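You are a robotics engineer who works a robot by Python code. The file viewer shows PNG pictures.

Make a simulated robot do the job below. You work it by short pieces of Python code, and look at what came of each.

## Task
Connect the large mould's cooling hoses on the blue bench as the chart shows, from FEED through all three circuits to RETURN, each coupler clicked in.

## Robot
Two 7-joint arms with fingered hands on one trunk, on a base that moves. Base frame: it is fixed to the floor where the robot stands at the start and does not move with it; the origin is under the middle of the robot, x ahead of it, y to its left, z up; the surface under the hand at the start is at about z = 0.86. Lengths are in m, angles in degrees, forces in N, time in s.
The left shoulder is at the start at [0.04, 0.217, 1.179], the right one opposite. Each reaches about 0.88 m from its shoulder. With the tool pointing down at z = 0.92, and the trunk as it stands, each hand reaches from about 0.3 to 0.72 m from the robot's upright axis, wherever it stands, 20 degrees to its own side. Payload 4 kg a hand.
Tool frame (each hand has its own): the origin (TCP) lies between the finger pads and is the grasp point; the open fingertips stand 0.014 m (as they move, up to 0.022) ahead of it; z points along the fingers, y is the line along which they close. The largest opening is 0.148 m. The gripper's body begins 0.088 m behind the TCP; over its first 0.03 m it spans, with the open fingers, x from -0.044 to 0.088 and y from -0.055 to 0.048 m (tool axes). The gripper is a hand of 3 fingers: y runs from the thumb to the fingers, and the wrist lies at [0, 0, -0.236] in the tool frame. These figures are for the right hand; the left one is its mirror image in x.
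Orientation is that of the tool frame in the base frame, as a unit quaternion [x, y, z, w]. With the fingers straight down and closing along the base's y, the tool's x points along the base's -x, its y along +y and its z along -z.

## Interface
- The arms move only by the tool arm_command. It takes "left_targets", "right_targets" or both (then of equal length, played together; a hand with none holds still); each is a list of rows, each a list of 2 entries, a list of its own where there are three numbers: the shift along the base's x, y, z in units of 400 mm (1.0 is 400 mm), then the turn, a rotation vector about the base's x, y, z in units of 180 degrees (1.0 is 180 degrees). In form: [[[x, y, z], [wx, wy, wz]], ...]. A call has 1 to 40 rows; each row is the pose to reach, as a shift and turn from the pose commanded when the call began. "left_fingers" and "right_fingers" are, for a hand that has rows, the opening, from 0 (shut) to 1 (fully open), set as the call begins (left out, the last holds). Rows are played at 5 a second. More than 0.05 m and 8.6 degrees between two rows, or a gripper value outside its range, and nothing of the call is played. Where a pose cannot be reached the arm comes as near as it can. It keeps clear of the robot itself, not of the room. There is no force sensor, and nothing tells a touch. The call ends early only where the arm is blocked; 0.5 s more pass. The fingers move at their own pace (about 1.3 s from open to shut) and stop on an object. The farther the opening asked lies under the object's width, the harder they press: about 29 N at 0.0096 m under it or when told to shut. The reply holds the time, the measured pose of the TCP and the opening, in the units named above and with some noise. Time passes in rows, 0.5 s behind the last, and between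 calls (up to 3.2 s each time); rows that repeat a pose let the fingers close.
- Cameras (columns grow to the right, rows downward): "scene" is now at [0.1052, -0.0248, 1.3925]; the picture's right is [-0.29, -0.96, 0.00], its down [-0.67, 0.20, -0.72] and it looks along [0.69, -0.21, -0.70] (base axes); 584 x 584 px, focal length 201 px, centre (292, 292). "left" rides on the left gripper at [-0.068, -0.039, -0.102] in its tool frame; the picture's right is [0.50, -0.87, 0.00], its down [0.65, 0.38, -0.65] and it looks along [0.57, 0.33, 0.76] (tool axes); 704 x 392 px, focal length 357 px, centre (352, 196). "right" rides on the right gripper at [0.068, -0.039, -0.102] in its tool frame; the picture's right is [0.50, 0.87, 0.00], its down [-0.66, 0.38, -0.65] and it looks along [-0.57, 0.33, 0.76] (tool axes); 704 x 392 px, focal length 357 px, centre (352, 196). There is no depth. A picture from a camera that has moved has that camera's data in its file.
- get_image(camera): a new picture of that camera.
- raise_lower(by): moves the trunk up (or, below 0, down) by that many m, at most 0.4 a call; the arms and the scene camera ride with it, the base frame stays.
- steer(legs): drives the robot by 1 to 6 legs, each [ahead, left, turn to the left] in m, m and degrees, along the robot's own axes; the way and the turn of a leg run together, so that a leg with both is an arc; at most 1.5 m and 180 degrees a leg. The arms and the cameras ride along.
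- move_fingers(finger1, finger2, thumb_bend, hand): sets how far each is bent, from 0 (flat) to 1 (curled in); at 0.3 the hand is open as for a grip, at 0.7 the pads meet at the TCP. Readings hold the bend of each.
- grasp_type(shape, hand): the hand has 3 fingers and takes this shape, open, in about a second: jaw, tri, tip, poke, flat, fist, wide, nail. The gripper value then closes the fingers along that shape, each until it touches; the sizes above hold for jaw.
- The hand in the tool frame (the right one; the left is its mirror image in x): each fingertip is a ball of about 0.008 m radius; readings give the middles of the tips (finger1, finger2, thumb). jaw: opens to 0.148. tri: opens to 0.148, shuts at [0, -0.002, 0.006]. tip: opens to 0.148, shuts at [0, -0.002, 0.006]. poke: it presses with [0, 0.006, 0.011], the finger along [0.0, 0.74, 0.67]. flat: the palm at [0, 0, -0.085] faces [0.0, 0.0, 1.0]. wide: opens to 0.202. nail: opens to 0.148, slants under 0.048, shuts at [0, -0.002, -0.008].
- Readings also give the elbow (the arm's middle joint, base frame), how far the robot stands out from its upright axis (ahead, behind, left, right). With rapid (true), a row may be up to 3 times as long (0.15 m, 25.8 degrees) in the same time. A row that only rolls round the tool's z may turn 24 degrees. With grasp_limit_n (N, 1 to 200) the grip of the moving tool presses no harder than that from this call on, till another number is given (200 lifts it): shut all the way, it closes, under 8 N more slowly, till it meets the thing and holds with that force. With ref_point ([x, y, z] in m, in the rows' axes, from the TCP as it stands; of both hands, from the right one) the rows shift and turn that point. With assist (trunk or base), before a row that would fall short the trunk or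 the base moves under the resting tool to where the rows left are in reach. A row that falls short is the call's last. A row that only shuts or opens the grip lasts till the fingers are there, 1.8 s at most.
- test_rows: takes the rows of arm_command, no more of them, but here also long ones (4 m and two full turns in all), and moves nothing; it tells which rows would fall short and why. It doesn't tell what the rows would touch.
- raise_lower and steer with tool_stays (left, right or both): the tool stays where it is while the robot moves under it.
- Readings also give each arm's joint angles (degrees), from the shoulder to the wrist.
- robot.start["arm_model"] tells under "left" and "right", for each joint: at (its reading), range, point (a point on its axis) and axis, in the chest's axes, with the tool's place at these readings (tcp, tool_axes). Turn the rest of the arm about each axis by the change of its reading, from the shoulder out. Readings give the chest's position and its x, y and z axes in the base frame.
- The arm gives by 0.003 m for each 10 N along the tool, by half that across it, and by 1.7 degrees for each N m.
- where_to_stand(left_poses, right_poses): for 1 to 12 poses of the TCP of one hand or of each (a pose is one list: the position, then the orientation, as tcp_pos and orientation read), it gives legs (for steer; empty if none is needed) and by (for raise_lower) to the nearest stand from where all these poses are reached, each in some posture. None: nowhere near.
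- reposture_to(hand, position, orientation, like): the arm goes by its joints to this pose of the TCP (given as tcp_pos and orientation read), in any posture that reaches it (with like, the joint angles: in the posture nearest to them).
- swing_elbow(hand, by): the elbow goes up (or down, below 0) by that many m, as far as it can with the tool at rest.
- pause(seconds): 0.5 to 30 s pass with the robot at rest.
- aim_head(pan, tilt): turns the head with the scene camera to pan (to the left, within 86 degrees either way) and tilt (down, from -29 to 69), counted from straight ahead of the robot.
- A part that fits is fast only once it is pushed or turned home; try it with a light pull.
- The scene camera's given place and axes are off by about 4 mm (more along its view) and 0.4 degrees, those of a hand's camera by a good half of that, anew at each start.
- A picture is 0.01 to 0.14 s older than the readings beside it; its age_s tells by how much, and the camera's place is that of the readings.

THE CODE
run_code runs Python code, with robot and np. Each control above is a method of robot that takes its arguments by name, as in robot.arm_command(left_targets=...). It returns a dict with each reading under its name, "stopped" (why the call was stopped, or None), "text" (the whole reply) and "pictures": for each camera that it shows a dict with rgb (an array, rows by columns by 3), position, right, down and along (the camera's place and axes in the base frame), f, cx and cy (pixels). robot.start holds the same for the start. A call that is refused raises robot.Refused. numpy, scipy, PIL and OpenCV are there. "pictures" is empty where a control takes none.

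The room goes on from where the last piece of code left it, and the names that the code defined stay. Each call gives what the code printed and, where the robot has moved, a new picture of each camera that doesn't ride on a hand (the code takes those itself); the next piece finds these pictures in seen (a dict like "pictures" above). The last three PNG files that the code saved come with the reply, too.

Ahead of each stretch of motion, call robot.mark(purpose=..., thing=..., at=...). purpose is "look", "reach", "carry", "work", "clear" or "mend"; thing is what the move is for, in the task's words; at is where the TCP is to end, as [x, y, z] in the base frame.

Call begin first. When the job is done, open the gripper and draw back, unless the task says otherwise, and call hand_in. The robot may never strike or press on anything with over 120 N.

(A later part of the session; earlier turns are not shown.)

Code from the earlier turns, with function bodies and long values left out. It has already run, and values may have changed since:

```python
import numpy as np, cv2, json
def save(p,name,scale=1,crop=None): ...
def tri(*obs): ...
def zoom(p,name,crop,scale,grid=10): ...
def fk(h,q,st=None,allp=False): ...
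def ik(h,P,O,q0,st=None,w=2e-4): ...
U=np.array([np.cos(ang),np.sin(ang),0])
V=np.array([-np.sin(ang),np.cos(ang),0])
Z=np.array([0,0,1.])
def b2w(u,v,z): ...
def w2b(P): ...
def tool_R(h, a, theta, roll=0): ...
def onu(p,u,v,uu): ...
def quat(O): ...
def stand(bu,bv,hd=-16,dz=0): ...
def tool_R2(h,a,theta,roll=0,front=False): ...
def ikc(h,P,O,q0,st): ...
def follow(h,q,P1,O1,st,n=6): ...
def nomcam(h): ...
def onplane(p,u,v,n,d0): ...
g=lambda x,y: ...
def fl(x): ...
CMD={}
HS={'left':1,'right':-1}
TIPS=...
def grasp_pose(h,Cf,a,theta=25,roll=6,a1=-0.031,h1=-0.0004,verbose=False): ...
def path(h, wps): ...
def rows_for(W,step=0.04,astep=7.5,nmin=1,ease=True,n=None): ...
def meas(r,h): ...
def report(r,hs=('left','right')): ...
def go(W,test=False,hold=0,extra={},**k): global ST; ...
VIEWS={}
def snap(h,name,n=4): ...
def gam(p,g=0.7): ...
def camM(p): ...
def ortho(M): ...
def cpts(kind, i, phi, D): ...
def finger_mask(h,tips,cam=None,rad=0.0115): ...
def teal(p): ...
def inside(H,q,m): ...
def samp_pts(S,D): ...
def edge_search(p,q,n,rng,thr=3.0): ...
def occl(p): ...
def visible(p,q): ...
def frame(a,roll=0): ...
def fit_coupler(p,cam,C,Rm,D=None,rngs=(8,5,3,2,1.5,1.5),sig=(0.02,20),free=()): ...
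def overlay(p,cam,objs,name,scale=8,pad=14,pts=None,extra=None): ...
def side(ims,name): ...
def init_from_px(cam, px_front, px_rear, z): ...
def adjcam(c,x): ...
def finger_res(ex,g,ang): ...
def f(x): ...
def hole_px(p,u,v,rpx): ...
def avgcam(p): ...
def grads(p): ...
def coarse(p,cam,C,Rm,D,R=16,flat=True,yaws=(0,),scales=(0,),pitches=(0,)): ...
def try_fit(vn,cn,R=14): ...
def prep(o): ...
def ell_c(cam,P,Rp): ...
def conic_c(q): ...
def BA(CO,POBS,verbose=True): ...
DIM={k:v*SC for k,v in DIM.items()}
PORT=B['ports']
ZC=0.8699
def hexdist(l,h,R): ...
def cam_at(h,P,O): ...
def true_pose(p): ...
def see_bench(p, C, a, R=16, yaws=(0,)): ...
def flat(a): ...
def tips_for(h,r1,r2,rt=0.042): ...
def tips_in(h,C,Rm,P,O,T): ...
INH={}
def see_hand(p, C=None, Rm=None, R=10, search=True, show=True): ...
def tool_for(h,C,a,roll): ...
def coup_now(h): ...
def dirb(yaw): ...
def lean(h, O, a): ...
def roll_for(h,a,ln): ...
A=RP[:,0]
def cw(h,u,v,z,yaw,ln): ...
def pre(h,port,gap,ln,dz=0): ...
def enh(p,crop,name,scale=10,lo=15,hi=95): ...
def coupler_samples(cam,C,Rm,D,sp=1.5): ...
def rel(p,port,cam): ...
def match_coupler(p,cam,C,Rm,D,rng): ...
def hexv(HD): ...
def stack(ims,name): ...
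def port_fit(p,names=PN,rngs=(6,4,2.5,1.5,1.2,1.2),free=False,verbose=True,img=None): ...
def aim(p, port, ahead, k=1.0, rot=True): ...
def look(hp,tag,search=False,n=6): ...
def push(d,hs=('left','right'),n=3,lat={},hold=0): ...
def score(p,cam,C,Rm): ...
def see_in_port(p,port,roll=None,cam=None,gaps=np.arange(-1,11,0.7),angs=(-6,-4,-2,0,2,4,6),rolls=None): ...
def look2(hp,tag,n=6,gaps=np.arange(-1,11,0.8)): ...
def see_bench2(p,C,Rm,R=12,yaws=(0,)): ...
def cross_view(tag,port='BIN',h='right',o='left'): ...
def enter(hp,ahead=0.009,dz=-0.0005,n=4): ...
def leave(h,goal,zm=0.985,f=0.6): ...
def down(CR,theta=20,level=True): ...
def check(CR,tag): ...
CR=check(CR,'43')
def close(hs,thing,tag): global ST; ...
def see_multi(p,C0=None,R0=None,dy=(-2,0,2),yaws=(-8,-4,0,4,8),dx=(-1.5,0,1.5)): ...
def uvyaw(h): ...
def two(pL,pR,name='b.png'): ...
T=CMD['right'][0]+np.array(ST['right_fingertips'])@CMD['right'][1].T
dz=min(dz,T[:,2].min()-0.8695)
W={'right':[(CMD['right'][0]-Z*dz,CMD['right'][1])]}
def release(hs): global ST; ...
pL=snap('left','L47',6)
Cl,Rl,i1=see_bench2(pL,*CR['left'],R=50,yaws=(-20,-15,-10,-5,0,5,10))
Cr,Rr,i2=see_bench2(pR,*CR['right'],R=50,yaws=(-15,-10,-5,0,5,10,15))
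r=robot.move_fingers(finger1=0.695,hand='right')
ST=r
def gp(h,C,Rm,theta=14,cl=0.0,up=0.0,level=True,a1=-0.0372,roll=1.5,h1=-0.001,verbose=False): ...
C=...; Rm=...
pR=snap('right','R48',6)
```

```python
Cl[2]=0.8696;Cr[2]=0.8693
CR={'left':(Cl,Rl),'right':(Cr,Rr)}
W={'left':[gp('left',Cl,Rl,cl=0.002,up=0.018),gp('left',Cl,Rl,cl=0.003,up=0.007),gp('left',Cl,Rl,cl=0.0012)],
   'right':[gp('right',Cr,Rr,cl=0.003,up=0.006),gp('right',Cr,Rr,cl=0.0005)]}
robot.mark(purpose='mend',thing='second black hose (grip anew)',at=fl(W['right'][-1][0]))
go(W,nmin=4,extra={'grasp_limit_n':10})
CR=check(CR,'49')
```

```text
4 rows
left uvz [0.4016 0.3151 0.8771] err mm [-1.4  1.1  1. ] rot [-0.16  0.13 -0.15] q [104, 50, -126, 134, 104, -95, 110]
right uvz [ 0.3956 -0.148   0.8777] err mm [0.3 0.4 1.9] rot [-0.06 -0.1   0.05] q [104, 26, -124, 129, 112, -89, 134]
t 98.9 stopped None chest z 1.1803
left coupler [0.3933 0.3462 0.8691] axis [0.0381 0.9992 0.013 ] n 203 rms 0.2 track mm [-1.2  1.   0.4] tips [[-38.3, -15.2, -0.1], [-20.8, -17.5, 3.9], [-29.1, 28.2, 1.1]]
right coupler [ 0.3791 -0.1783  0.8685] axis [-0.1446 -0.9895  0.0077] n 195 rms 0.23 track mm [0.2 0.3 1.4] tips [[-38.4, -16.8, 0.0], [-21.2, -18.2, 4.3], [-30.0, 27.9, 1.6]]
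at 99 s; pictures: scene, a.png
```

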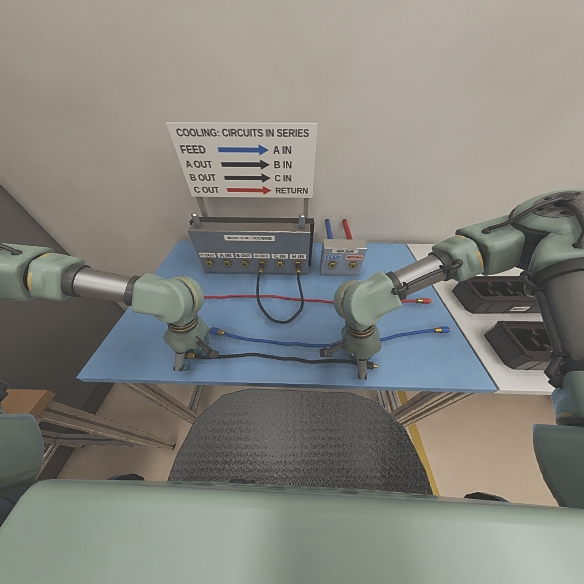

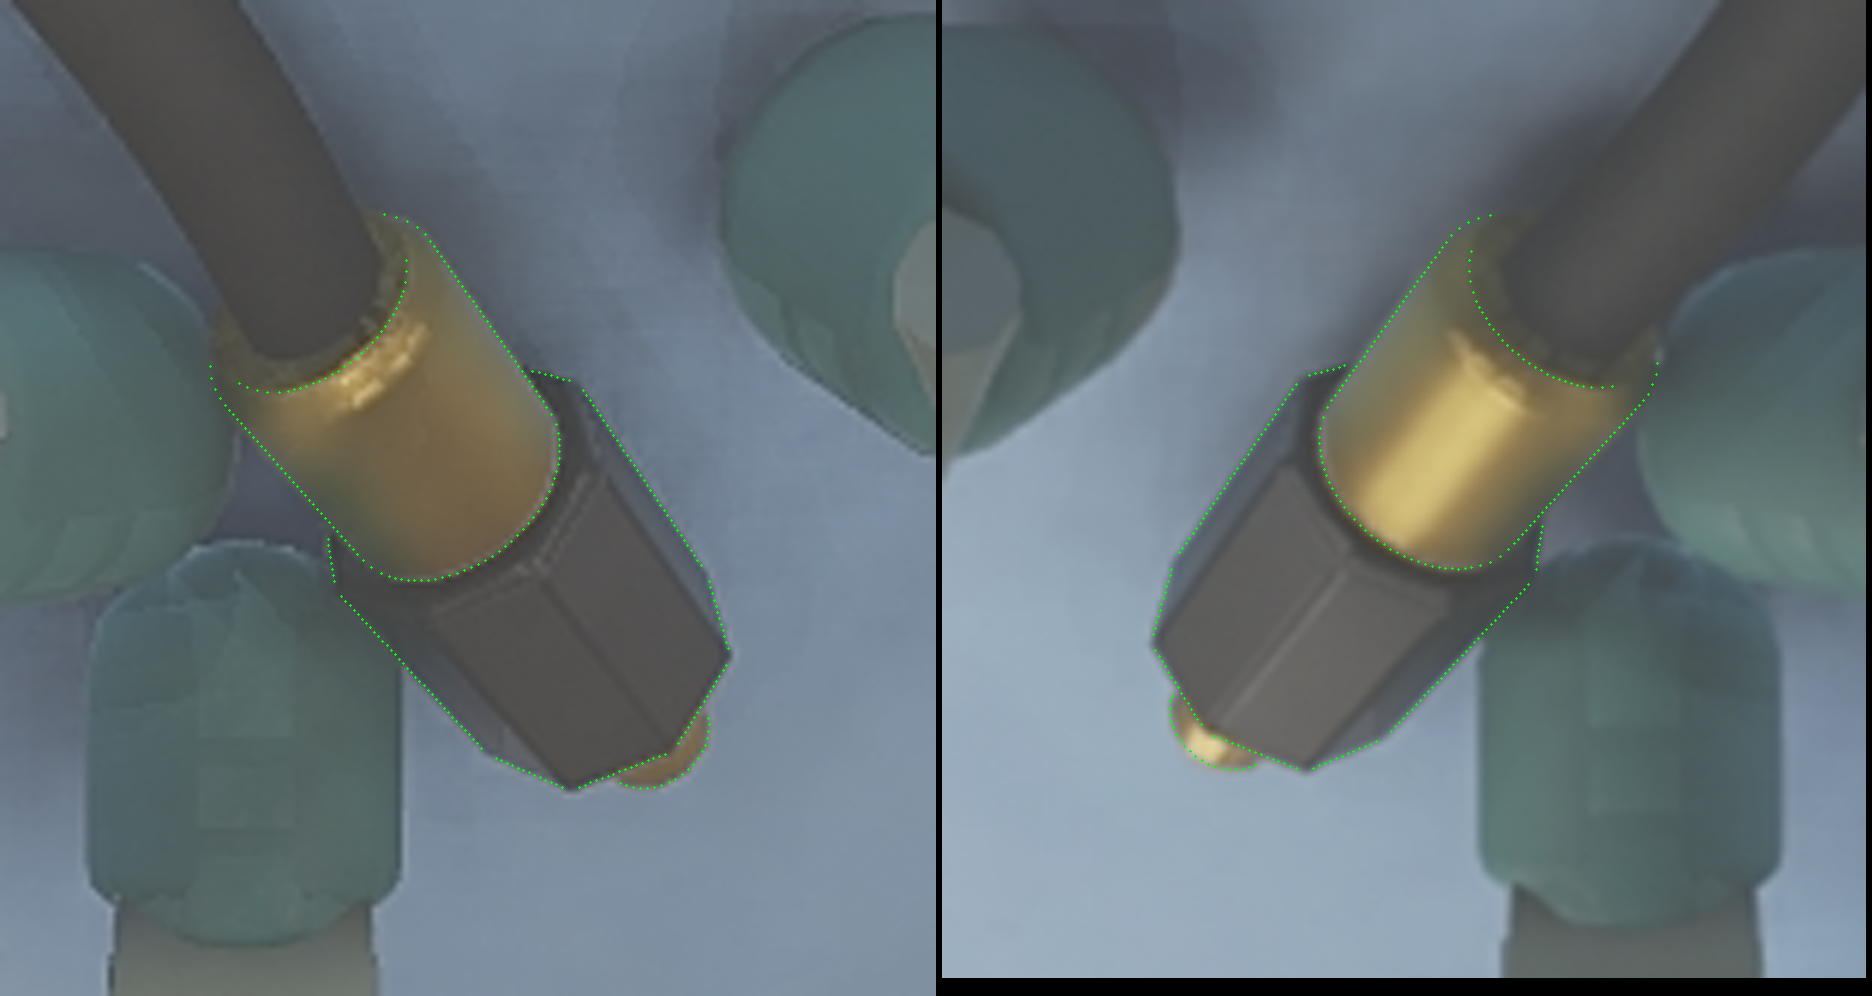

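```python
def close(hs,thing,tag,purpose='reach',tb=0.74):
    global ST
    ims=[]
    for h in hs:
        robot.mark(purpose=purpose,thing=thing+', '+h+' coupler',at=fl(CMD[h][0]))
        r=robot.move_fingers(thumb_bend=tb,hand=h);ST=r
        print(h,r[h+'_bend'],r[h+'_fingertips'],r['stopped'])
    report(r,hs)
    for h in hs:
        C,Rm=INH[h];INH[h]=(np.array([C[0],-0.006,C[2]+0.0005]),Rm)
        p=snap(h,h[0].upper()+tag,6);ims.append(see_multi(p,dy=(-4,-2,0,2,4)))
    side(ims,'a.png')
close(['left'],'second black hose','50',purpose='mend')
print(ST['text'][:300])
```

```text
left [0.69, 0.68, 0.64] [[-0.008, 0.0042, 0.0059], [0.0099, 0.0063, 0.0061], [-0.0003, -0.0249, 0.0088]] None
left uvz [0.4024 0.3131 0.8783] err mm [-0.7 -0.8  2.2] rot [-0.16  0.83  0.1 ] q [105, 50, -126, 133, 105, -95, 109]
t 100.3 stopped None chest z 1.1801
left in hand [ 29.46 -11.31  17.05] axis [ 0.9742 -0.0347  0.2232] | world yaw 88.7 pitch 1.0 roll 0.1 n 168 rms 0.3
    tips [[-39.5, -14.1, 2.7], [-22.1, -16.8, 6.5], [-30.4, 14.7, 1.2]] [0.69, 0.68, 0.64]
time_s: 100.3
left_tcp_pos: [0.4731, 0.1901, 0.8783]
left_orientation: [0.809, 0.575, 0.1, -0.067]
left_gripper_width: 0.0163
left_shape: fingers
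left_bend: [0.69, 0.68, 0.64]
left_fingertips: [[-0.008, 0.0042, 0.0059], [0.0099, 0.0063, 0.0061], [-0.0003, -0.0249, 0.0088]]
left_joint angles: [104.7,
at 100 s; pictures: scene, a.png
```

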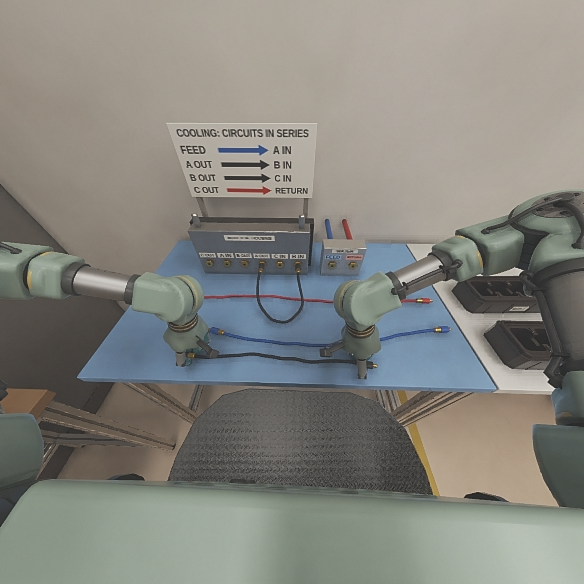

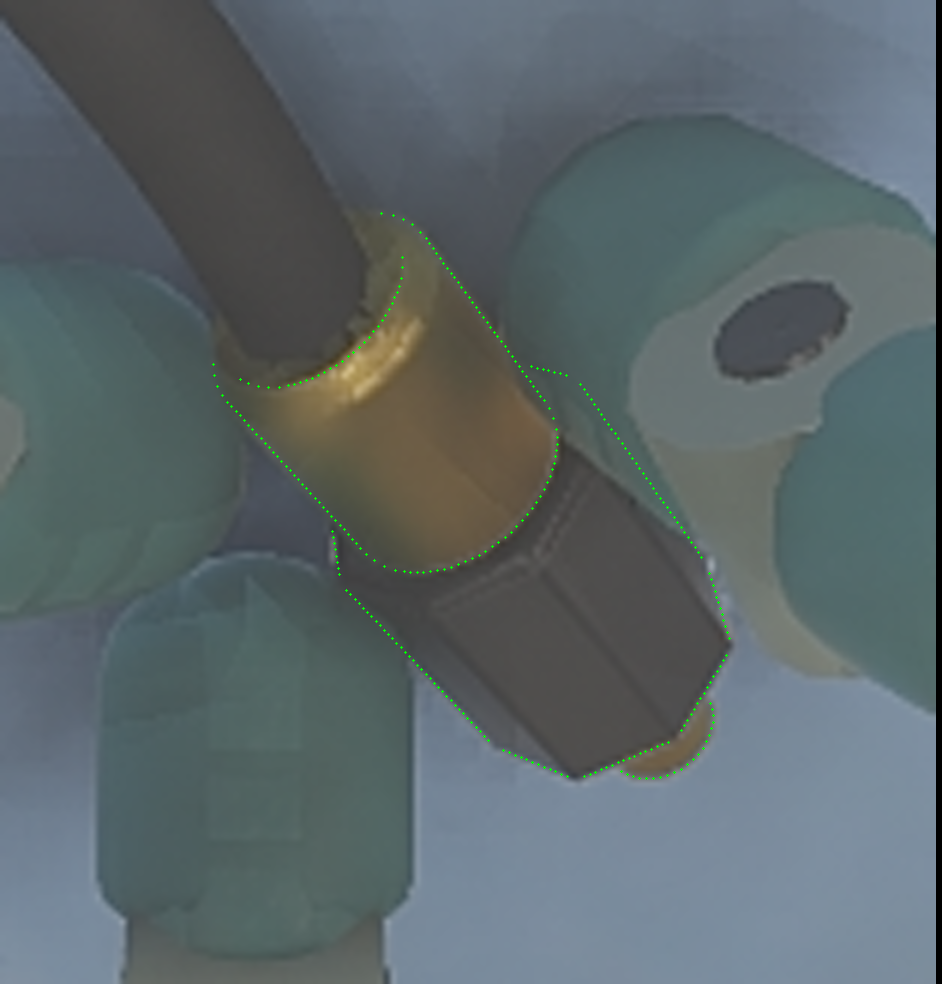

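```python
def tipsT(h,C,Rm,T):
    a=Rm[:,0];up=-(Z-a*(a@Z));up/=np.linalg.norm(up);l=np.cross(up,a)*HS[h]
    return ((np.array(T)-C)@np.stack([a,l,up]).T*1e3).round(1).tolist()
for k,p in VIEWS.items():
    if isinstance(p,dict) and 'inh' in p and 'st' in p:
        h=p['cam'];print(k,(p['inh'][0]*1e3).round(1),'th %.1f'%np.degrees(np.arcsin(p['inh'][1][2,0])),tipsT(h,*p['inh'],p['st'][h+'_fingertips']),np.round(np.array(p['st'][h+'_fingertips'])[:,2]*1e3,1))
pL=snap('left','L51',6);i=see_multi(pL)
print('track',w2b(true_pose(pL)[0]-CMD['left'][0])*1e3, w2b(true_pose(VIEWS['L50'])[0]-CMD['left'][0])*1e3, w2b(true_pose(VIEWS['L49'])[0]-CMD['left'][0])*1e3)
two(VIEWS['L50'],pL);two(VIEWS['L49'],VIEWS['L36'],'c.png')
```

```text
R8 [-17.6 -11.3  17.7] th 25.0 [[-30.1, -14.8, -1.6], [-13.4, -15.5, 6.4], [-19.5, 15.6, 1.4]] [6.4 6.2 8.2]
L8 [18.6 -3.8 20.7] th 24.4 [[-30.5, -12.4, 2.3], [-14.8, -12.7, 8.6], [-21.1, 14.5, 0.5]] [ 6.   6.7 11.5]
R9 [-17.4 -11.5  24.4] th 30.5 [[-33.6, -13.6, 2.4], [-16.9, -15.2, 11.6], [-23.7, 7.6, 7.2]] [5.3 5.8 6.2]
L9 [18.6 -7.2 21.1] th 23.7 [[-30.5, -13.3, 1.9], [-15.0, -14.4, 9.1], [-21.2, 13.4, 1.0]] [ 7.2  6.8 11.7]
L11 [18.6 -7.2 21.1] th 23.7 [[-30.5, -13.3, 1.8], [-15.0, -14.4, 9.1], [-21.2, 13.4, 1.0]] [ 7.2  6.8 11.7]
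R13 [-17.2  -4.4  18.2] th 24.8 [[-29.9, -12.9, -0.1], [-12.9, -13.2, 6.1], [-18.1, 15.0, 0.9]] [5.8 7.3 9.8]
L14 [18.7 -7.2 21.2] th 23.5 [[-30.6, -13.4, 1.9], [-15.0, -14.4, 9.1], [-21.3, 13.4, 1.1]] [ 7.2  6.8 11.7]
R14 [-16.9  -5.   20. ] th 26.1 [[-30.9, -13.4, 1.1], [-14.4, -13.7, 8.6], [-19.7, 13.8, 0.8]] [ 5.4  6.  10.6]
L15 [19.1 -6.8 22.1] th 22.9 [[-31.1, -12.3, 3.4], [-15.4, -13.7, 9.3], [-22.4, 14.2, 1.7]] [ 6.8  7.5 11.8]
R15 [-17.3  -4.6  20.9] th 26.0 [[-30.7, -12.4, 1.7], [-14.7, -13.5, 9.4], [-20.7, 13.8, 1.4]] [ 6.   6.  10.6]
L16 [19.1 -6.7 22.1] th 22.8 [[-31.1, -12.3, 3.5], [-15.4, -13.6, 9.4], [-22.5, 14.3, 1.7]] [ 6.8  7.5 11.8]
R16 [-17.1  -4.7  20.8] th 26.0 [[-30.5, -12.5, 1.5], [-14.6, -13.6, 9.3], [-20.5, 13.7, 1.3]] [ 6.   6.  10.6]
L17 [18.6 -6.4 21.6] th 22.4 [[-31.6, -12.7, 3.3], [-15.4, -13.1, 9.5], [-22.2, 14.1, 1.5]] [ 6.5  6.9 11.8]
R17 [-17.   -5.   19.9] th 25.3 [[-30.0, -12.8, 1.2], [-14.0, -13.9, 8.8], [-18.6, 13.5, 0.4]] [ 6.   6.  11.6]
L18 [17.6 -6.8 20.9] th 22.2 [[-30.4, -12.2, 3.2], [-15.5, -13.7, 9.5], [-21.1, 14.6, 0.8]] [ 6.5  6.3 12.2]
R18 [-16.5  -4.9  20.4] th 25.8 [[-29.7, -13.0, 1.7], [-13.8, -13.5, 8.0], [-18.6, 13.4, 0.8]] [ 6.   7.2 11.6]
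L19 [14.3 -7.3 19.5] th 19.2 [[-28.8, -12.3, 3.7], [-13.9, -13.8, 10.0], [-17.8, 14.1, 1.5]] [ 6.5  5.4 12.2]
R19 [-13.3  -5.5  19.3] th 23.9 [[-27.7, -12.8, 2.3], [-12.3, -13.5, 8.9], [-15.3, 12.7, 1.6]] [ 6.   6.2 11.6]
L20 [15.7 -7.9 20.5] th 20.0 [[-28.8, -11.9, 3.7], [-14.8, -13.6, 10.7], [-18.7, 14.2, 2.0]] [ 7.1  5.4 12.2]
R20 [-6.8 -4.8 16.8] th 24.6 [[-29.4, -12.8, -2.1], [-3.5, -13.8, 8.2], [-9.6, 13.8, 1.9]] [ 6.5  7.8 11.1]
L21 [15.7 -7.9 20.2] th 19.4 [[-28.6, -12.0, 3.8], [-14.5, -13.6, 10.6], [-18.6, 14.2, 2.0]] [ 7.1  5.4 12.2]
R21 [-8.3 -4.3 16.4] th 23.7 [[-28.5, -12.8, -2.3], [-0.5, -9.0, 11.4], [-10.9, 14.0, 0.9]] [ 7.   5.7 11.1]
R22 [-4.1 -1.5 18.5] th 9.7 [[-24.6, 15.3, 17.3], [0.3, -6.9, 12.7], [1.9, 43.1, 9.7]] [-2.7  6.   9.3]
L23 [15.7 -7.9 20.2] th 19.4 [[-28.7, -12.1, 3.9], [-14.5, -13.6, 10.6], [-18.6, 14.2, 2.0]] [ 7.   5.4 12.2]
R26 [-29.8  -3.6  20.2] th 20.2 [[-41.3, -10.8, -1.0], [-22.9, -12.5, 5.5], [-31.2, 12.6, 0.4]] [6.9 7.2 9.1]
R27 [-29.5  -4.5  20.3] th 21.1 [[-41.9, -12.3, -0.2], [-23.2, -12.8, 5.2], [-31.5, 11.4, 0.2]] [5.4 7.1 8.8]
L27 [15.7 -7.9 20.2] th 19.4 [[-28.7, -12.1, 3.9], [-14.5, -13.6, 10.6], [-18.6, 14.2, 2.0]] [ 7.   5.4 12.2]
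R28 [-30.5  -4.4  20.7] th 19.2 [[-43.0, -12.0, 1.2], [-26.1, -13.2, 7.4], [-32.8, 12.7, 1.5]] [5.4 5.2 8.5]
L28x [15.7 -7.9 20.2] th 19.4 [[-28.7, -12.1, 3.9], [-14.5, -13.6, 10.6], [-18.6, 14.2, 2.0]] [ 7.   5.4 12.2]
R29 [-29.7  -4.8  20.5] th 19.3 [[-42.0, -11.9, 0.1], [-25.3, -13.6, 7.3], [-31.9, 12.4, 1.5]] [6.5 5.2 8.5]
L29x [15.7 -7.9 20.2] th 19.4 [[-28.7, -12.1, 3.9], [-14.5, -13.6, 10.6], [-18.6, 14.2, 2.0]] [ 7.   5.4 12.2]
R30 [-28.1  -4.6  18.9] th 18.0 [[-40.8, -12.1, -1.0], [-22.8, -12.3, 5.9], [-29.6, 13.1, -0.0]] [7.3 6.3 9.8]
L30x [15.7 -7.9 20.2] th 19.4 [[-28.7, -12.1, 3.9], [-14.5, -13.6, 10.6], [-18.6, 14.2, 2.0]] [ 7.   5.4 12.2]
R31 [-28.9  -4.6  19.8] th 20.0 [[-40.5, -12.0, -0.4], [-23.5, -13.7, 5.7], [-30.6, 12.8, -0.1]] [6.3 6.4 9.4]
L31x [15.7 -7.9 20.2] th 19.4 [[-28.7, -12.1, 3.9], [-13.4, -13.6, 9.6], [-18.6, 14.2, 2.0]] [ 7.   6.7 12.2]
L33 [15.2 -8.4 20.2] th 21.1 [[-28.5, -13.1, 3.0], [-13.4, -13.9, 9.2], [-17.9, 14.0, 1.6]] [ 7.1  6.7 12.2]
L36 [28.8 -3.3 18.4] th 18.4 [[-38.5, -12.5, -3.1], [-20.7, -12.2, 5.5], [-30.6, 12.1, 0.5]] [9.2 6.6 8.3]
L37 [29.1 -4.9 19.2] th 19.2 [[-39.1, -12.9, -0.8], [-22.6, -13.6, 5.1], [-30.6, 12.6, 0.7]] [7.1 7.  8.5]
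L38 [29.3 -4.7 19.1] th 18.0 [[-39.2, -13.1, -0.2], [-21.9, -13.1, 6.8], [-30.9, 12.5, 1.1]] [7.1 5.8 8.5]
L39 [26.8 -4.8 17.2] th 15.9 [[-37.2, -12.3, -0.5], [-21.2, -13.0, 6.4], [-28.2, 11.8, 1.1]] [7.5 5.3 8.5]
L40 [28.2 -5.  18.2] th 16.9 [[-37.8, -11.1, -0.2], [-21.2, -13.3, 5.8], [-29.7, 11.9, 1.1]] [7.3 6.4 8.5]
L44 [27.5 -1.  19.2] th 18.7 [[-44.3, -11.6, 0.7], [-21.4, -13.9, 6.6], [-30.9, 12.8, 0.0]] [4.4 6.1 9.3]
R44 [-22.8  -8.5  14.8] th 22.2 [[-28.9, -18.4, -3.9], [-11.8, -17.1, 5.0], [-23.3, 6.0, -3.7]] [7.5 5.7 9.4]
L45 [27.2 -1.1 18.9] th 18.8 [[-43.9, -11.7, 0.4], [-21.0, -14.0, 6.4], [-30.5, 12.7, -0.3]] [4.4 6.1 9.3]
R45 [-26.7  -7.4  19.3] th 20.9 [[-36.7, -11.5, -1.4], [-19.5, -13.7, 7.0], [-27.2, 11.6, 0.2]] [7.5 5.7 9.4]
L46 [21.1  1.7 20.6] th 24.2 [[-34.9, -10.4, -0.8], [-16.2, 7.3, 12.6], [-25.5, -3.4, 6.4]] [7.  2.5 4.3]
R46 [-23.7  -0.5  24.1] th 27.7 [[-44.4, -10.1, -4.5], [-20.7, -13.2, 7.4], [-28.8, 11.8, 3.4]] [7.5 7.9 7.7]
L50 [ 29.5 -11.3  17.1] th 12.9 [[-39.5, -14.2, 2.4], [-22.1, -16.9, 6.2], [-30.4, 14.6, 1.5]] [5.9 6.1 8.8]
left in hand [ 29.48 -11.31  17.06] axis [ 0.9742 -0.0347  0.2231] | world yaw 88.7 pitch 1.0 roll 0.1 n 171 rms 0.31
    tips [[-39.5, -14.1, 2.7], [-22.1, -16.8, 6.5], [-30.4, 14.7, 1.2]] [0.69, 0.68, 0.64]
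track [-1.3142 -0.388   2.078 ] [-1.3142 -0.388   2.078 ] [-1.1652  0.9766  0.4326]
at 100 s; pictures: b.png, c.png
```

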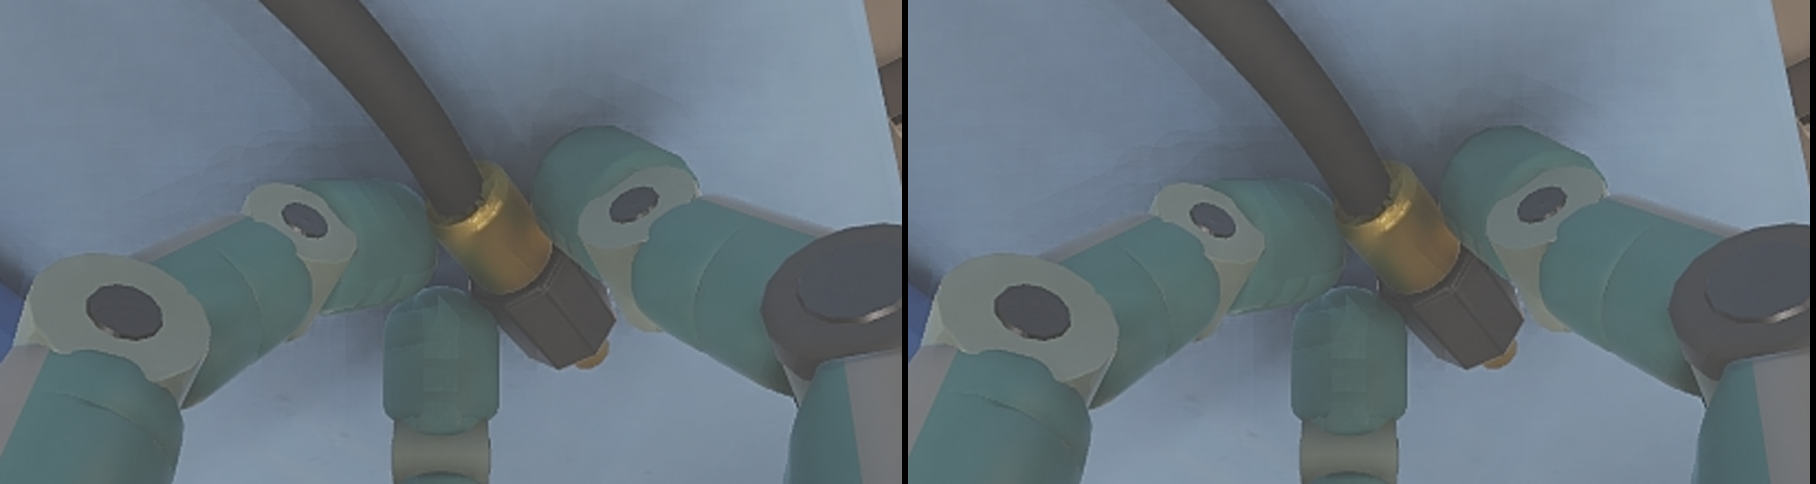

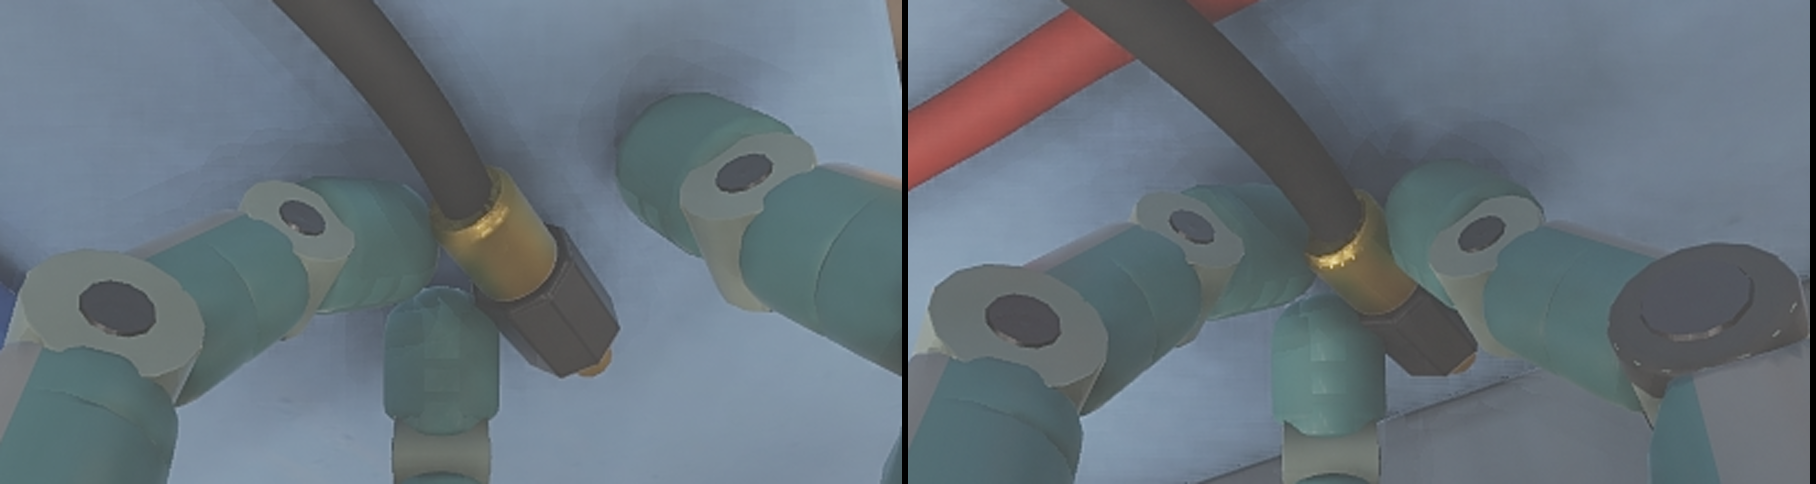

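```python
W={h:[gp(h,*CR[h],roll=-2.5,cl=0.0005)] for h in CR}
for h in W: print(h,w2b(W[h][0][0]-CMD[h][0])*1e3)
robot.mark(purpose='mend',thing='second black hose (grip anew)',at=fl(W['right'][-1][0]))
go(W,nmin=2)
print(ST['left_bend'],ST['left_fingertips'],ST['right_fingertips'])
pL=snap('left','L52',6);i1=see_multi(pL,dy=(-1,1,3,5));print(tipsT('left',*INH['left'],ST['left_fingertips']))
pR=snap('right','R52',6);Cr,Rr,i2=see_bench2(pR,*CR['right'],R=10);side([i1,i2],'a.png')
```

```text
left [ 0.9799  0.3098 -0.2392]
right [ 0.0836 -0.5328 -0.5155]
2 rows
left uvz [0.4022 0.3131 0.8779] err mm [-1.8 -1.2  2. ] rot [-0.37  0.39  0.2 ] q [105, 50, -126, 130, 109, -95, 106]
right uvz [ 0.3942 -0.1484  0.8761] err mm [-1.2  0.5  0.8] rot [ 0.26 -0.27  0.08] q [103, 27, -123, 126, 116, -88, 128]
t 101.4 stopped None chest z 1.1801
[0.69, 0.68, 0.65] [[-0.0091, 0.005, 0.0053], [0.0099, 0.0063, 0.0061], [0.0003, -0.0232, 0.0092]] [[0.0069, 0.0038, 0.0067], [-0.0098, 0.0062, 0.0058], [0.0001, -0.0398, 0.0052]]
left in hand [ 30.13 -10.25  16.37] axis [ 0.9771 -0.0358  0.2096] | world yaw 89.6 pitch 1.7 roll -0.5 n 152 rms 0.33
    tips [[-41.2, -13.9, 1.8], [-22.5, -16.1, 4.9], [-30.2, 14.0, 1.6]] [0.69, 0.68, 0.65]
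[[-41.2, -13.8, 2.5], [-22.5, -15.8, 5.7], [-30.2, 14.0, 0.9]]
right coupler [ 0.3791 -0.1782  0.8685] axis [-0.1257 -0.992   0.0113] n 194 rms 0.25 track mm [-0.4  0.2  0.5] tips [[-36.2, -16.0, -1.1], [-20.1, -18.4, 3.4], [-30.5, 27.5, 3.7]]
at 101 s; pictures: scene, a.png
```

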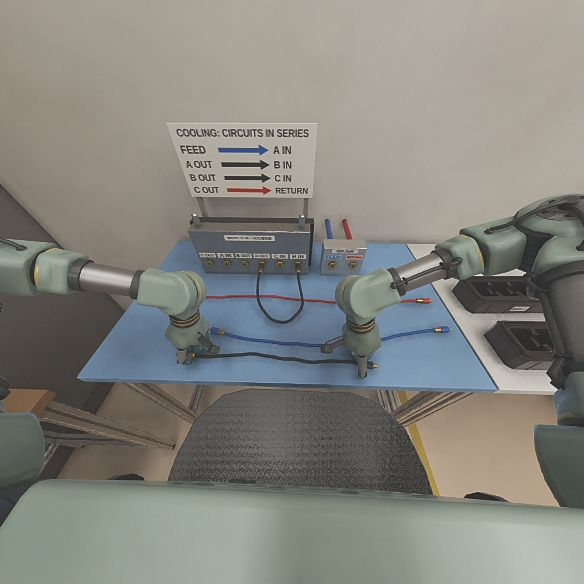

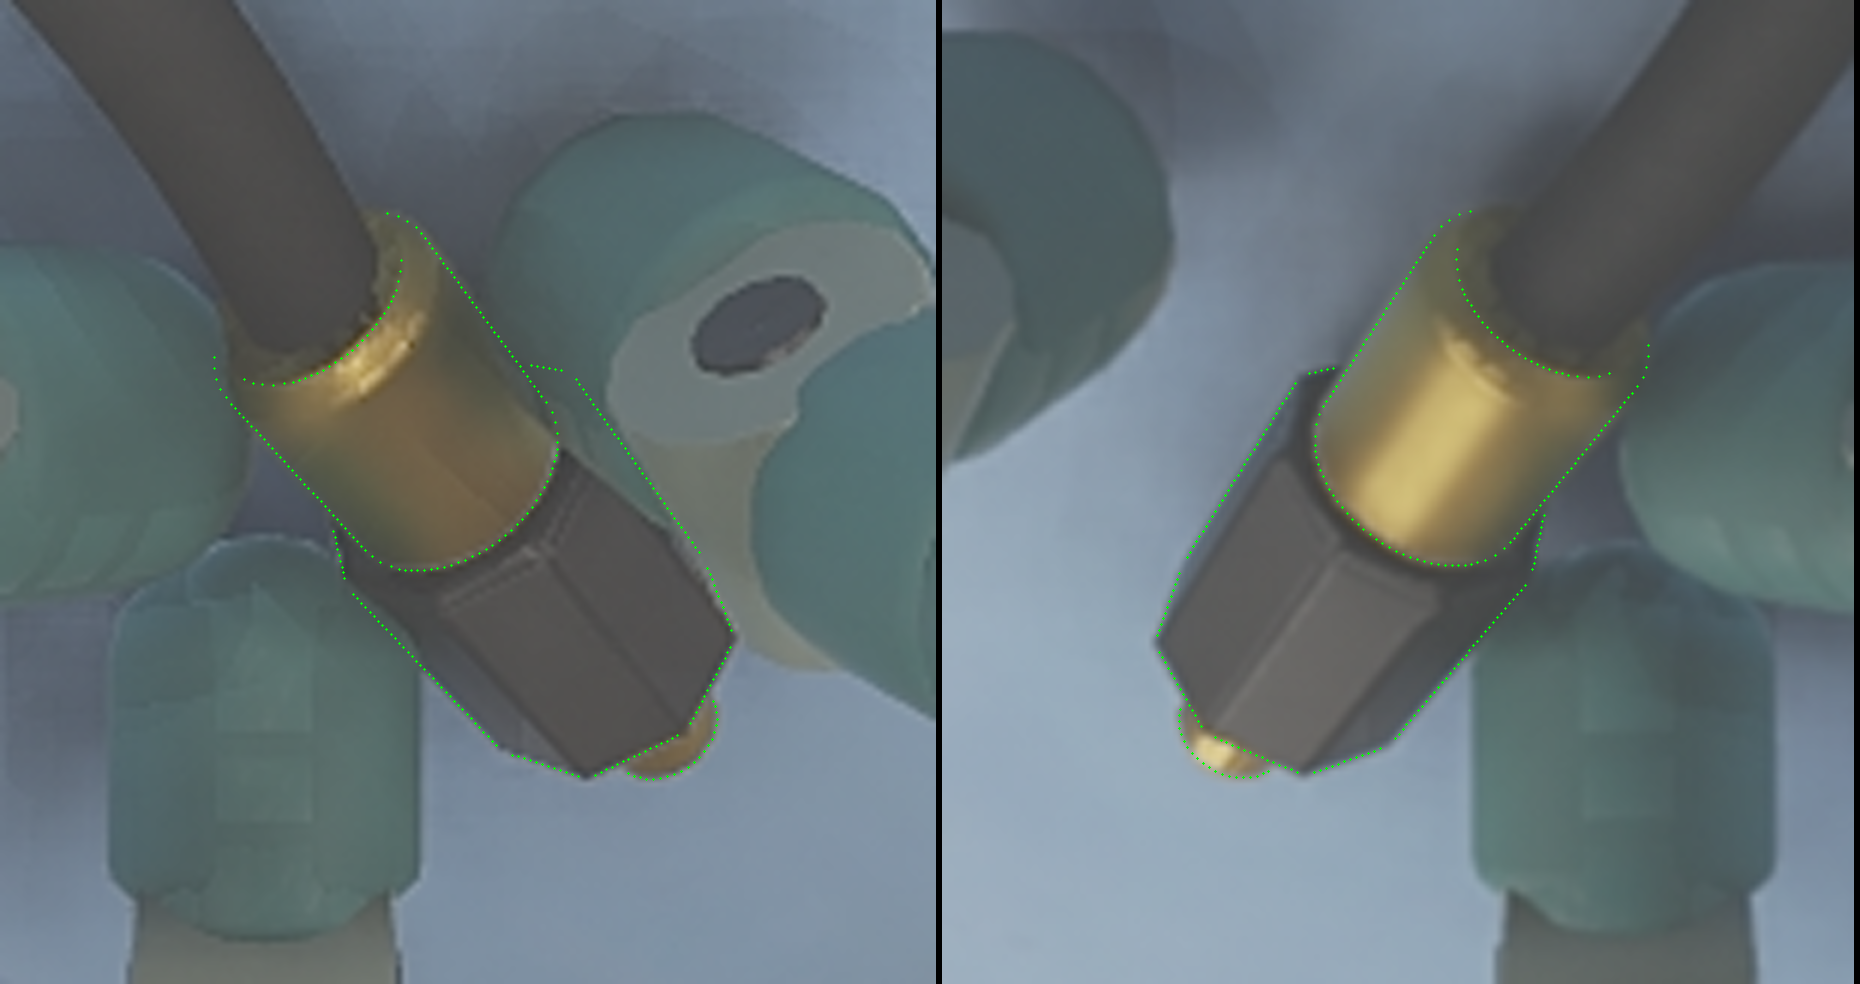

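```python
close(['right'],'second black hose','53',purpose='mend')
print(tipsT('right',*INH['right'],ST['right_fingertips']));report(ST,['left']);print(ST['left_fingertips'])
for k in ('L52','R53'):
    p=VIEWS[k];h=p['cam'];P,O=true_pose(p);T=P+np.array(p['st'][h+'_fingertips'])@O.T;print(k,'tips above axis (kinematics)',((T[:,2]-ZC)*1e3).round(1),'fit z',(P+O@p['inh'][0])[2].round(4), w2b(P+O@p['inh'][0]))
```

```text
right [0.69, 0.67, 0.65] [[0.0071, 0.004, 0.0047], [-0.0097, 0.0074, 0.0064], [0.0002, -0.0228, 0.0097]] None
right uvz [ 0.3944 -0.1485  0.875 ] err mm [-1.   0.4 -0.3] rot [0.23 0.05 0.05] q [103, 27, -123, 126, 116, -88, 128]
t 102.9 stopped None chest z 1.1801
right in hand [-28.57  -8.7   14.97] axis [-0.9745 -0.0084  0.2241] | world yaw -98.4 pitch 0.9 roll 3.7 n 136 rms 0.33
    tips [[-37.2, -12.5, 0.6], [-20.4, -16.3, 2.3], [-29.1, 14.4, 0.3]] [0.69, 0.67, 0.65]
[[-37.2, -12.4, 2.0], [-20.4, -15.9, 4.1], [-29.1, 14.3, -1.3]]
left uvz [0.4024 0.3129 0.878 ] err mm [-1.6 -1.3  2.1] rot [-0.35  0.23  0.18] q [105, 50, -126, 130, 110, -95, 106]
t 102.9 stopped None chest z 1.1801
[[-0.0094, 0.0045, 0.0058], [0.0114, 0.0048, 0.0048], [-0.0003, -0.0236, 0.0103]]
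L52 tips above axis (kinematics) [-0.3  3.3 -0.5] fit z 0.8689 [0.3935 0.3467 0.8689]
R53 tips above axis (kinematics) [-0.4  1.8 -2.4] fit z 0.8686 [ 0.3819 -0.1785  0.8686]
at 103 s; pictures: scene, a.png
```

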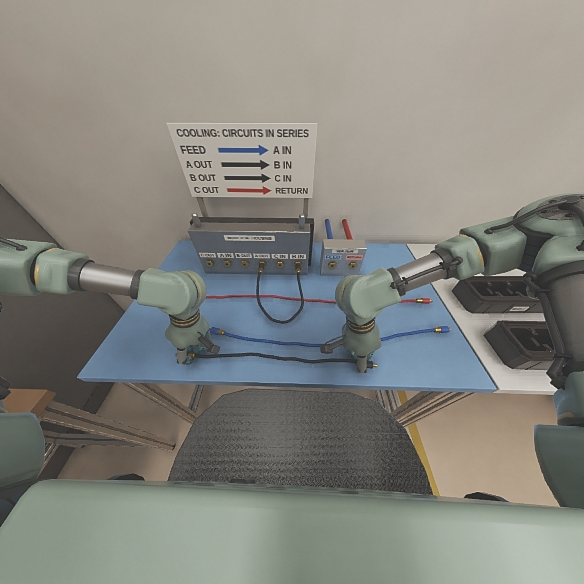

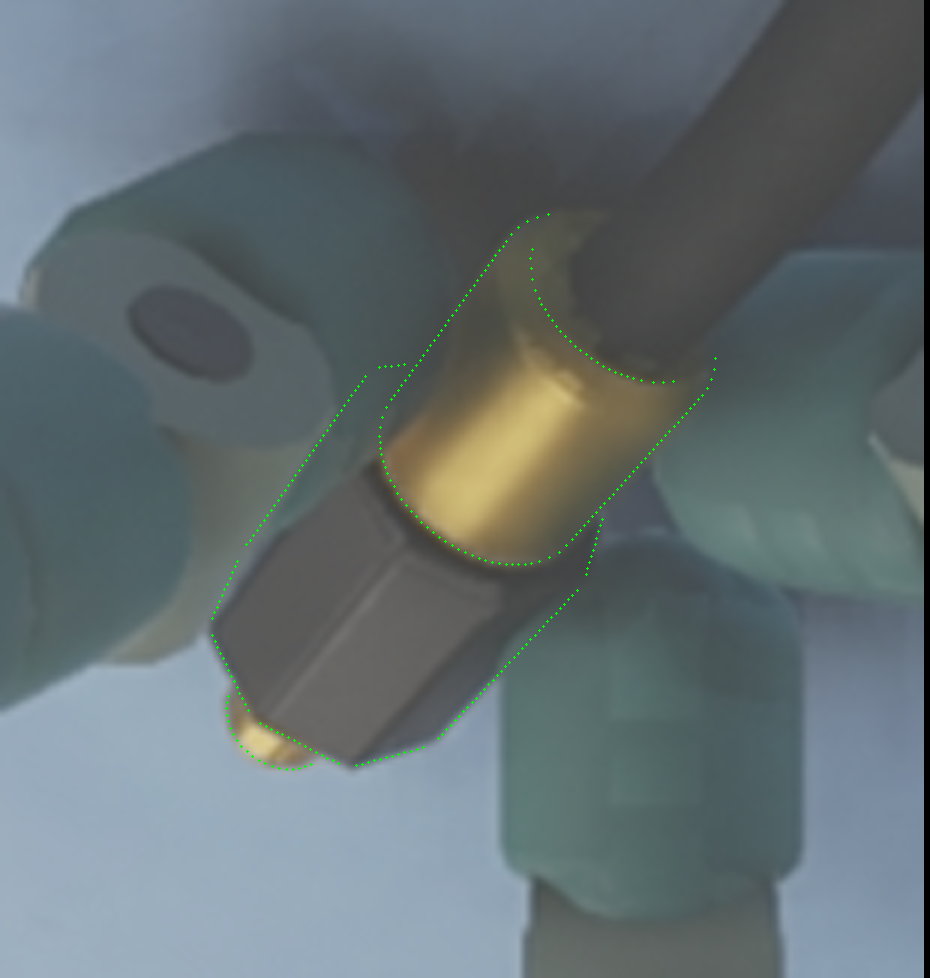

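```python
W={'left':[(CMD['left'][0]+Z*0.03-V*0.008+U*0.004,CMD['left'][1])],'right':[(CMD['right'][0]+Z*0.03+V*0.008+U*0.004,CMD['right'][1])]}
robot.mark(purpose='carry',thing='second black hose to B OUT and C IN',at=fl(W['right'][-1][0]))
go(W,nmin=3)
def grips(tag,hs=('left','right'),dy=(-2,0,2)):
    ims=[];pp=[]
    for h in hs:
        p=snap(h,h[0].upper()+tag,6);ims.append(see_multi(p,dy=dy));pp.append(p)
        print('    tool-frame tips',tipsT(h,*INH[h],ST[h+'_fingertips']),ST[h+'_fingertips'])
    side(ims,'a.png');two(pp[0],pp[-1])
grips('54')
```

```text
3 rows
left uvz [0.4087 0.3062 0.9052] err mm [ 0.7 -0.1 -0.7] rot [-0.15 -0.09  0.3 ] q [109, 48, -125, 130, 115, -97, 106]
right uvz [ 0.3995 -0.1421  0.9053] err mm [ 0.1 -1.2 -0. ] rot [0.23 0.05 0.05] q [108, 26, -122, 126, 121, -89, 127]
t 104.2 stopped None chest z 1.1787
left in hand [29.24 -7.27 15.76] axis [0.9792 0.0108 0.2024] | world yaw 87.1 pitch 2.1 roll -10.9 n 139 rms 0.3
    tips [[-39.5, -13.3, -1.8], [-22.0, -15.1, 2.2], [-29.9, 13.4, 1.8]] [0.69, 0.69, 0.67]
    tool-frame tips [[-39.5, -13.4, 1.4], [-22.0, -14.2, 5.7], [-29.9, 13.4, -1.4]] [[-0.0093, 0.0057, 0.0064], [0.0087, 0.0067, 0.0057], [-0.0002, -0.021, 0.0111]]
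right in hand [-28.06  -6.94  16.01] axis [-0.9693  0.0368  0.2431] | world yaw -95.9 pitch -0.3 roll 5.2 n 133 rms 0.32
    tips [[-40.4, -13.9, -3.0], [-19.6, -15.6, 2.8], [-29.2, 12.7, 2.4]] [0.67, 0.68, 0.66]
    tool-frame tips [[-40.4, -14.1, -1.0], [-19.6, -15.0, 5.0], [-29.2, 12.9, 0.5]] [[0.0119, 0.0057, 0.0071], [-0.0097, 0.0074, 0.0064], [-0.0004, -0.0209, 0.0084]]
at 104 s; pictures: scene, a.png, b.png
```

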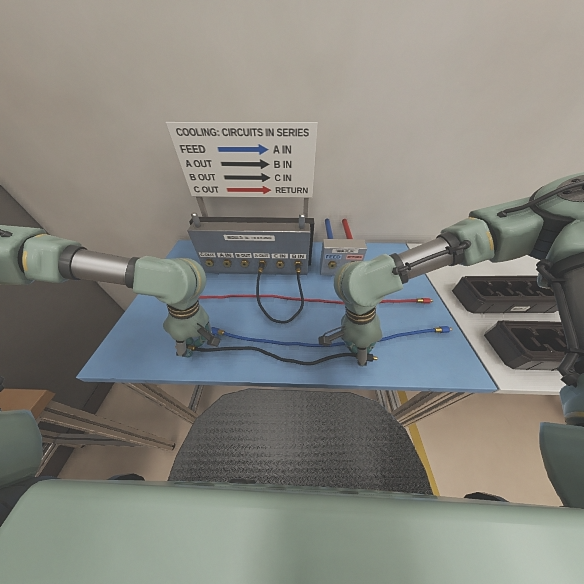

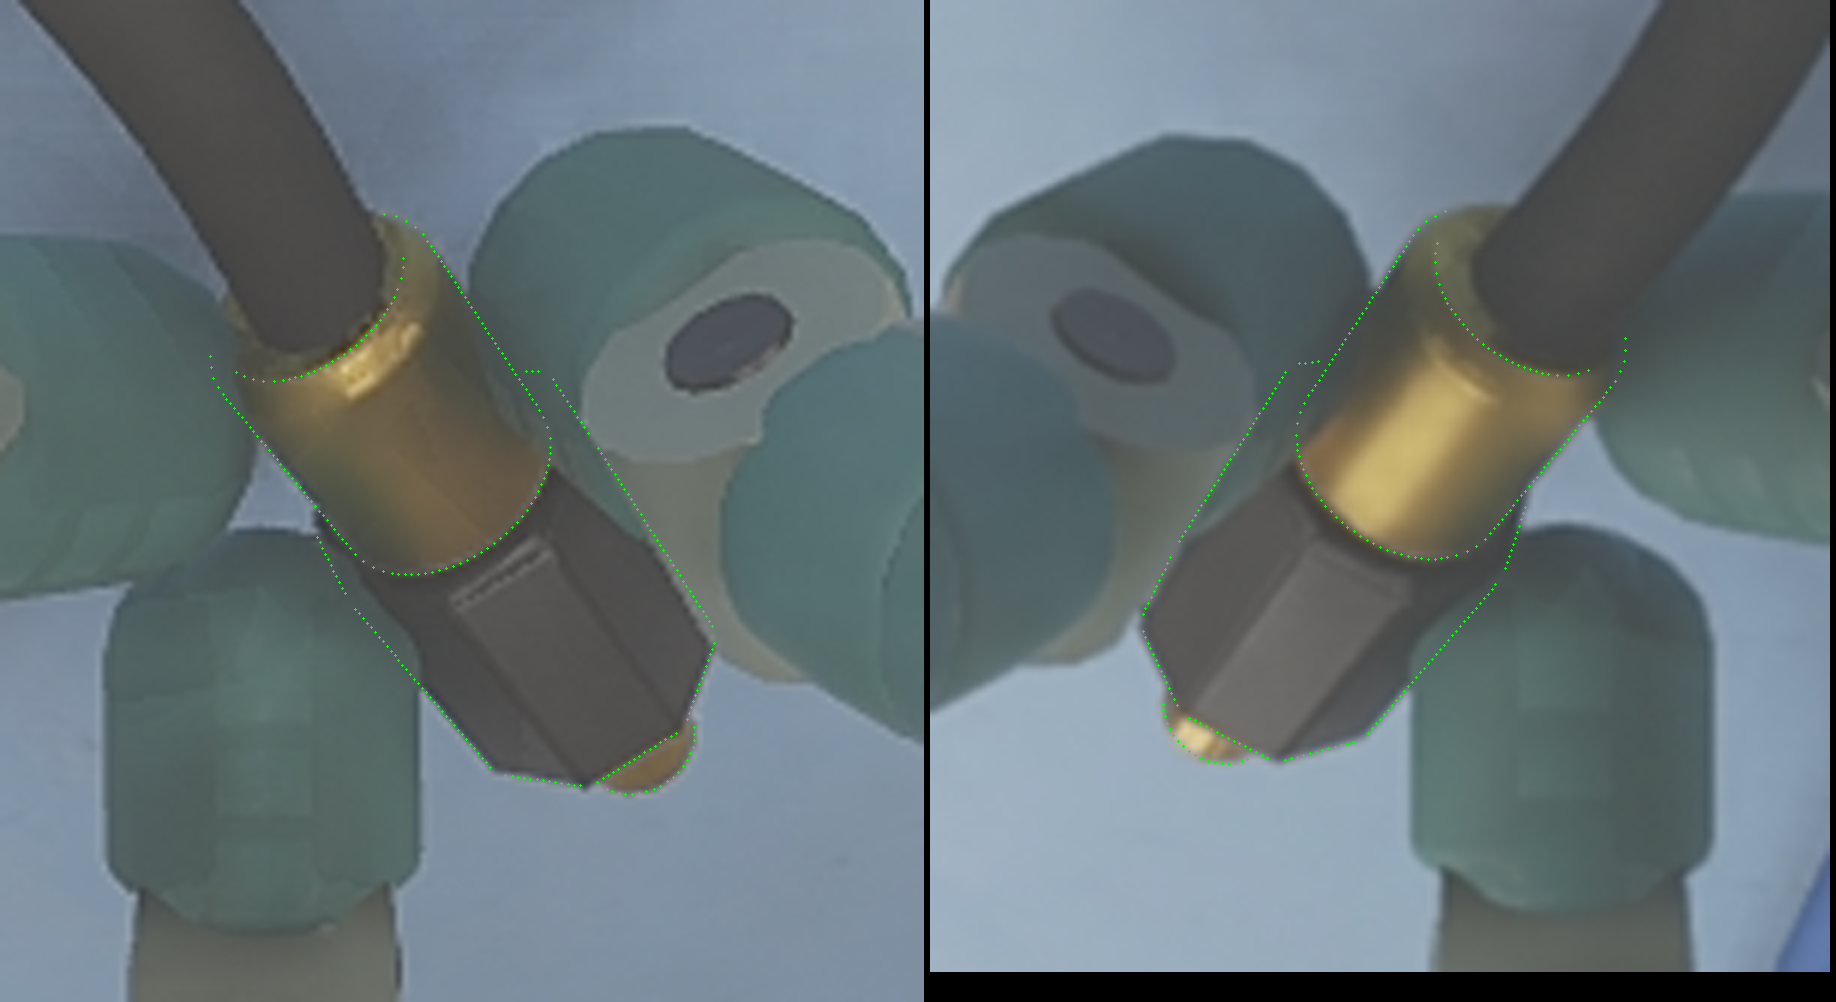

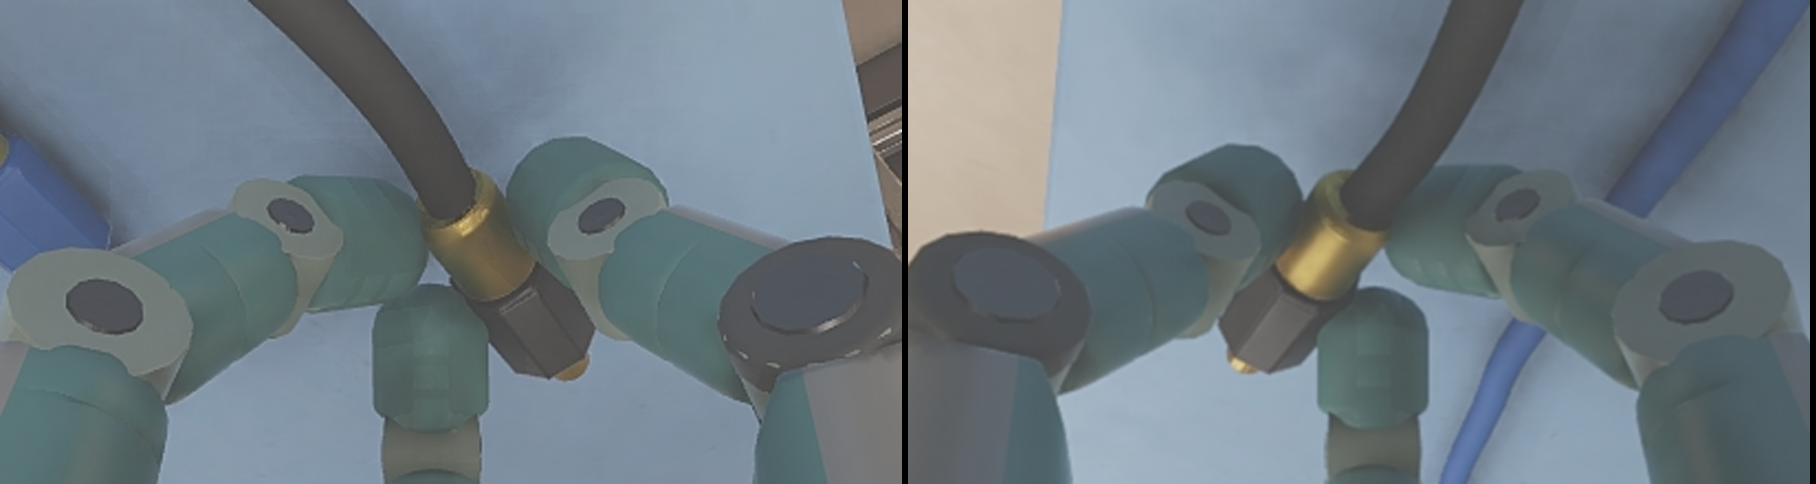

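```python
def pre2(h,port,gap,ln,tilt=14.0):
    th=np.degrees(np.arcsin(INH[h][1][2,0]));pt=np.radians(np.clip(tilt-th,0,2.5));a=A*np.cos(pt)+Z*np.sin(pt)
    return tool_for(h,PORT[port]-A*gap-a*DIM['nose'],a,roll_for(h,a,ln))
W={'left':[cw('left',.47,.315,.985,60,2),cw('left',.58,.27,1.01,28,7),cw('left',.665,.232,.96,5,10),pre2('left','BOUT',0.012,10)],
   'right':[cw('right',.46,-.07,.985,-62,2),cw('right',.575,.025,1.01,-28,7),cw('right',.665,.083,.96,-5,10),pre2('right','CIN',0.012,10)]}
rows=rows_for(W);t=robot.test_rows(**rows)['text'];print(t)
if 'every row is in reach' in t:
    robot.mark(purpose='carry',thing='second black hose to B OUT and C IN',at=fl(W['right'][-1][0]))
    go(W)
    grips('55')
```

```text
every row is in reach
left fingertips at the last pose, as now bent (base frame): [[0.698, 0.019, 0.922], [0.715, 0.014, 0.927], [0.714, 0.041, 0.915]]
right fingertips at the last pose, as now bent (base frame): [[0.668, -0.082, 0.922], [0.688, -0.088, 0.928], [0.671, -0.11, 0.918]]
17 rows
left uvz [0.6722 0.2186 0.9299] err mm [-0.6  0.7  0.8] rot [-0.16  0.07 -0.06] q [87, 37, -89, 81, 109, -85, -18]
right uvz [0.6732 0.0995 0.9326] err mm [-1.3  1.5  2.5] rot [-0.15 -0.08 -0.  ] q [84, -1, -82, 59, 101, -94, 0]
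t 108.3 stopped None chest z 1.1783
left in hand [24.89 -7.17  8.93] axis [0.9458 0.1832 0.2682] | world yaw -10.4 pitch -0.0 roll -26.9 n 31 rms 0.57
    tips [[-30.1, -14.4, -10.8], [-12.7, -15.2, -5.9], [-24.2, 5.4, -6.3]] [0.69, 0.68, 0.7]
    tool-frame tips [[-30.1, -17.2, -5.3], [-12.7, -16.3, -0.5], [-24.2, 3.0, -7.8]] [[-0.0082, 0.0039, 0.006], [0.0096, 0.0065, 0.006], [0.0005, -0.0149, 0.0099]]
right in hand [-28.41  -5.24  15.07] axis [-0.9852  0.0709  0.1562] | world yaw 1.2 pitch 5.4 roll 16.4 n 134 rms 0.36
    tips [[-39.3, -13.0, 0.5], [-20.3, -15.2, 2.9], [-29.7, 13.2, 3.7]] [0.67, 0.68, 0.66]
    tool-frame tips [[-39.3, -12.8, 2.1], [-20.3, -14.8, 4.8], [-29.7, 13.6, 2.1]] [[0.0109, 0.0048, 0.0069], [-0.0081, 0.0081, 0.0072], [-0.0004, -0.0209, 0.0084]]
at 108 s; pictures: scene, a.png, b.png
```

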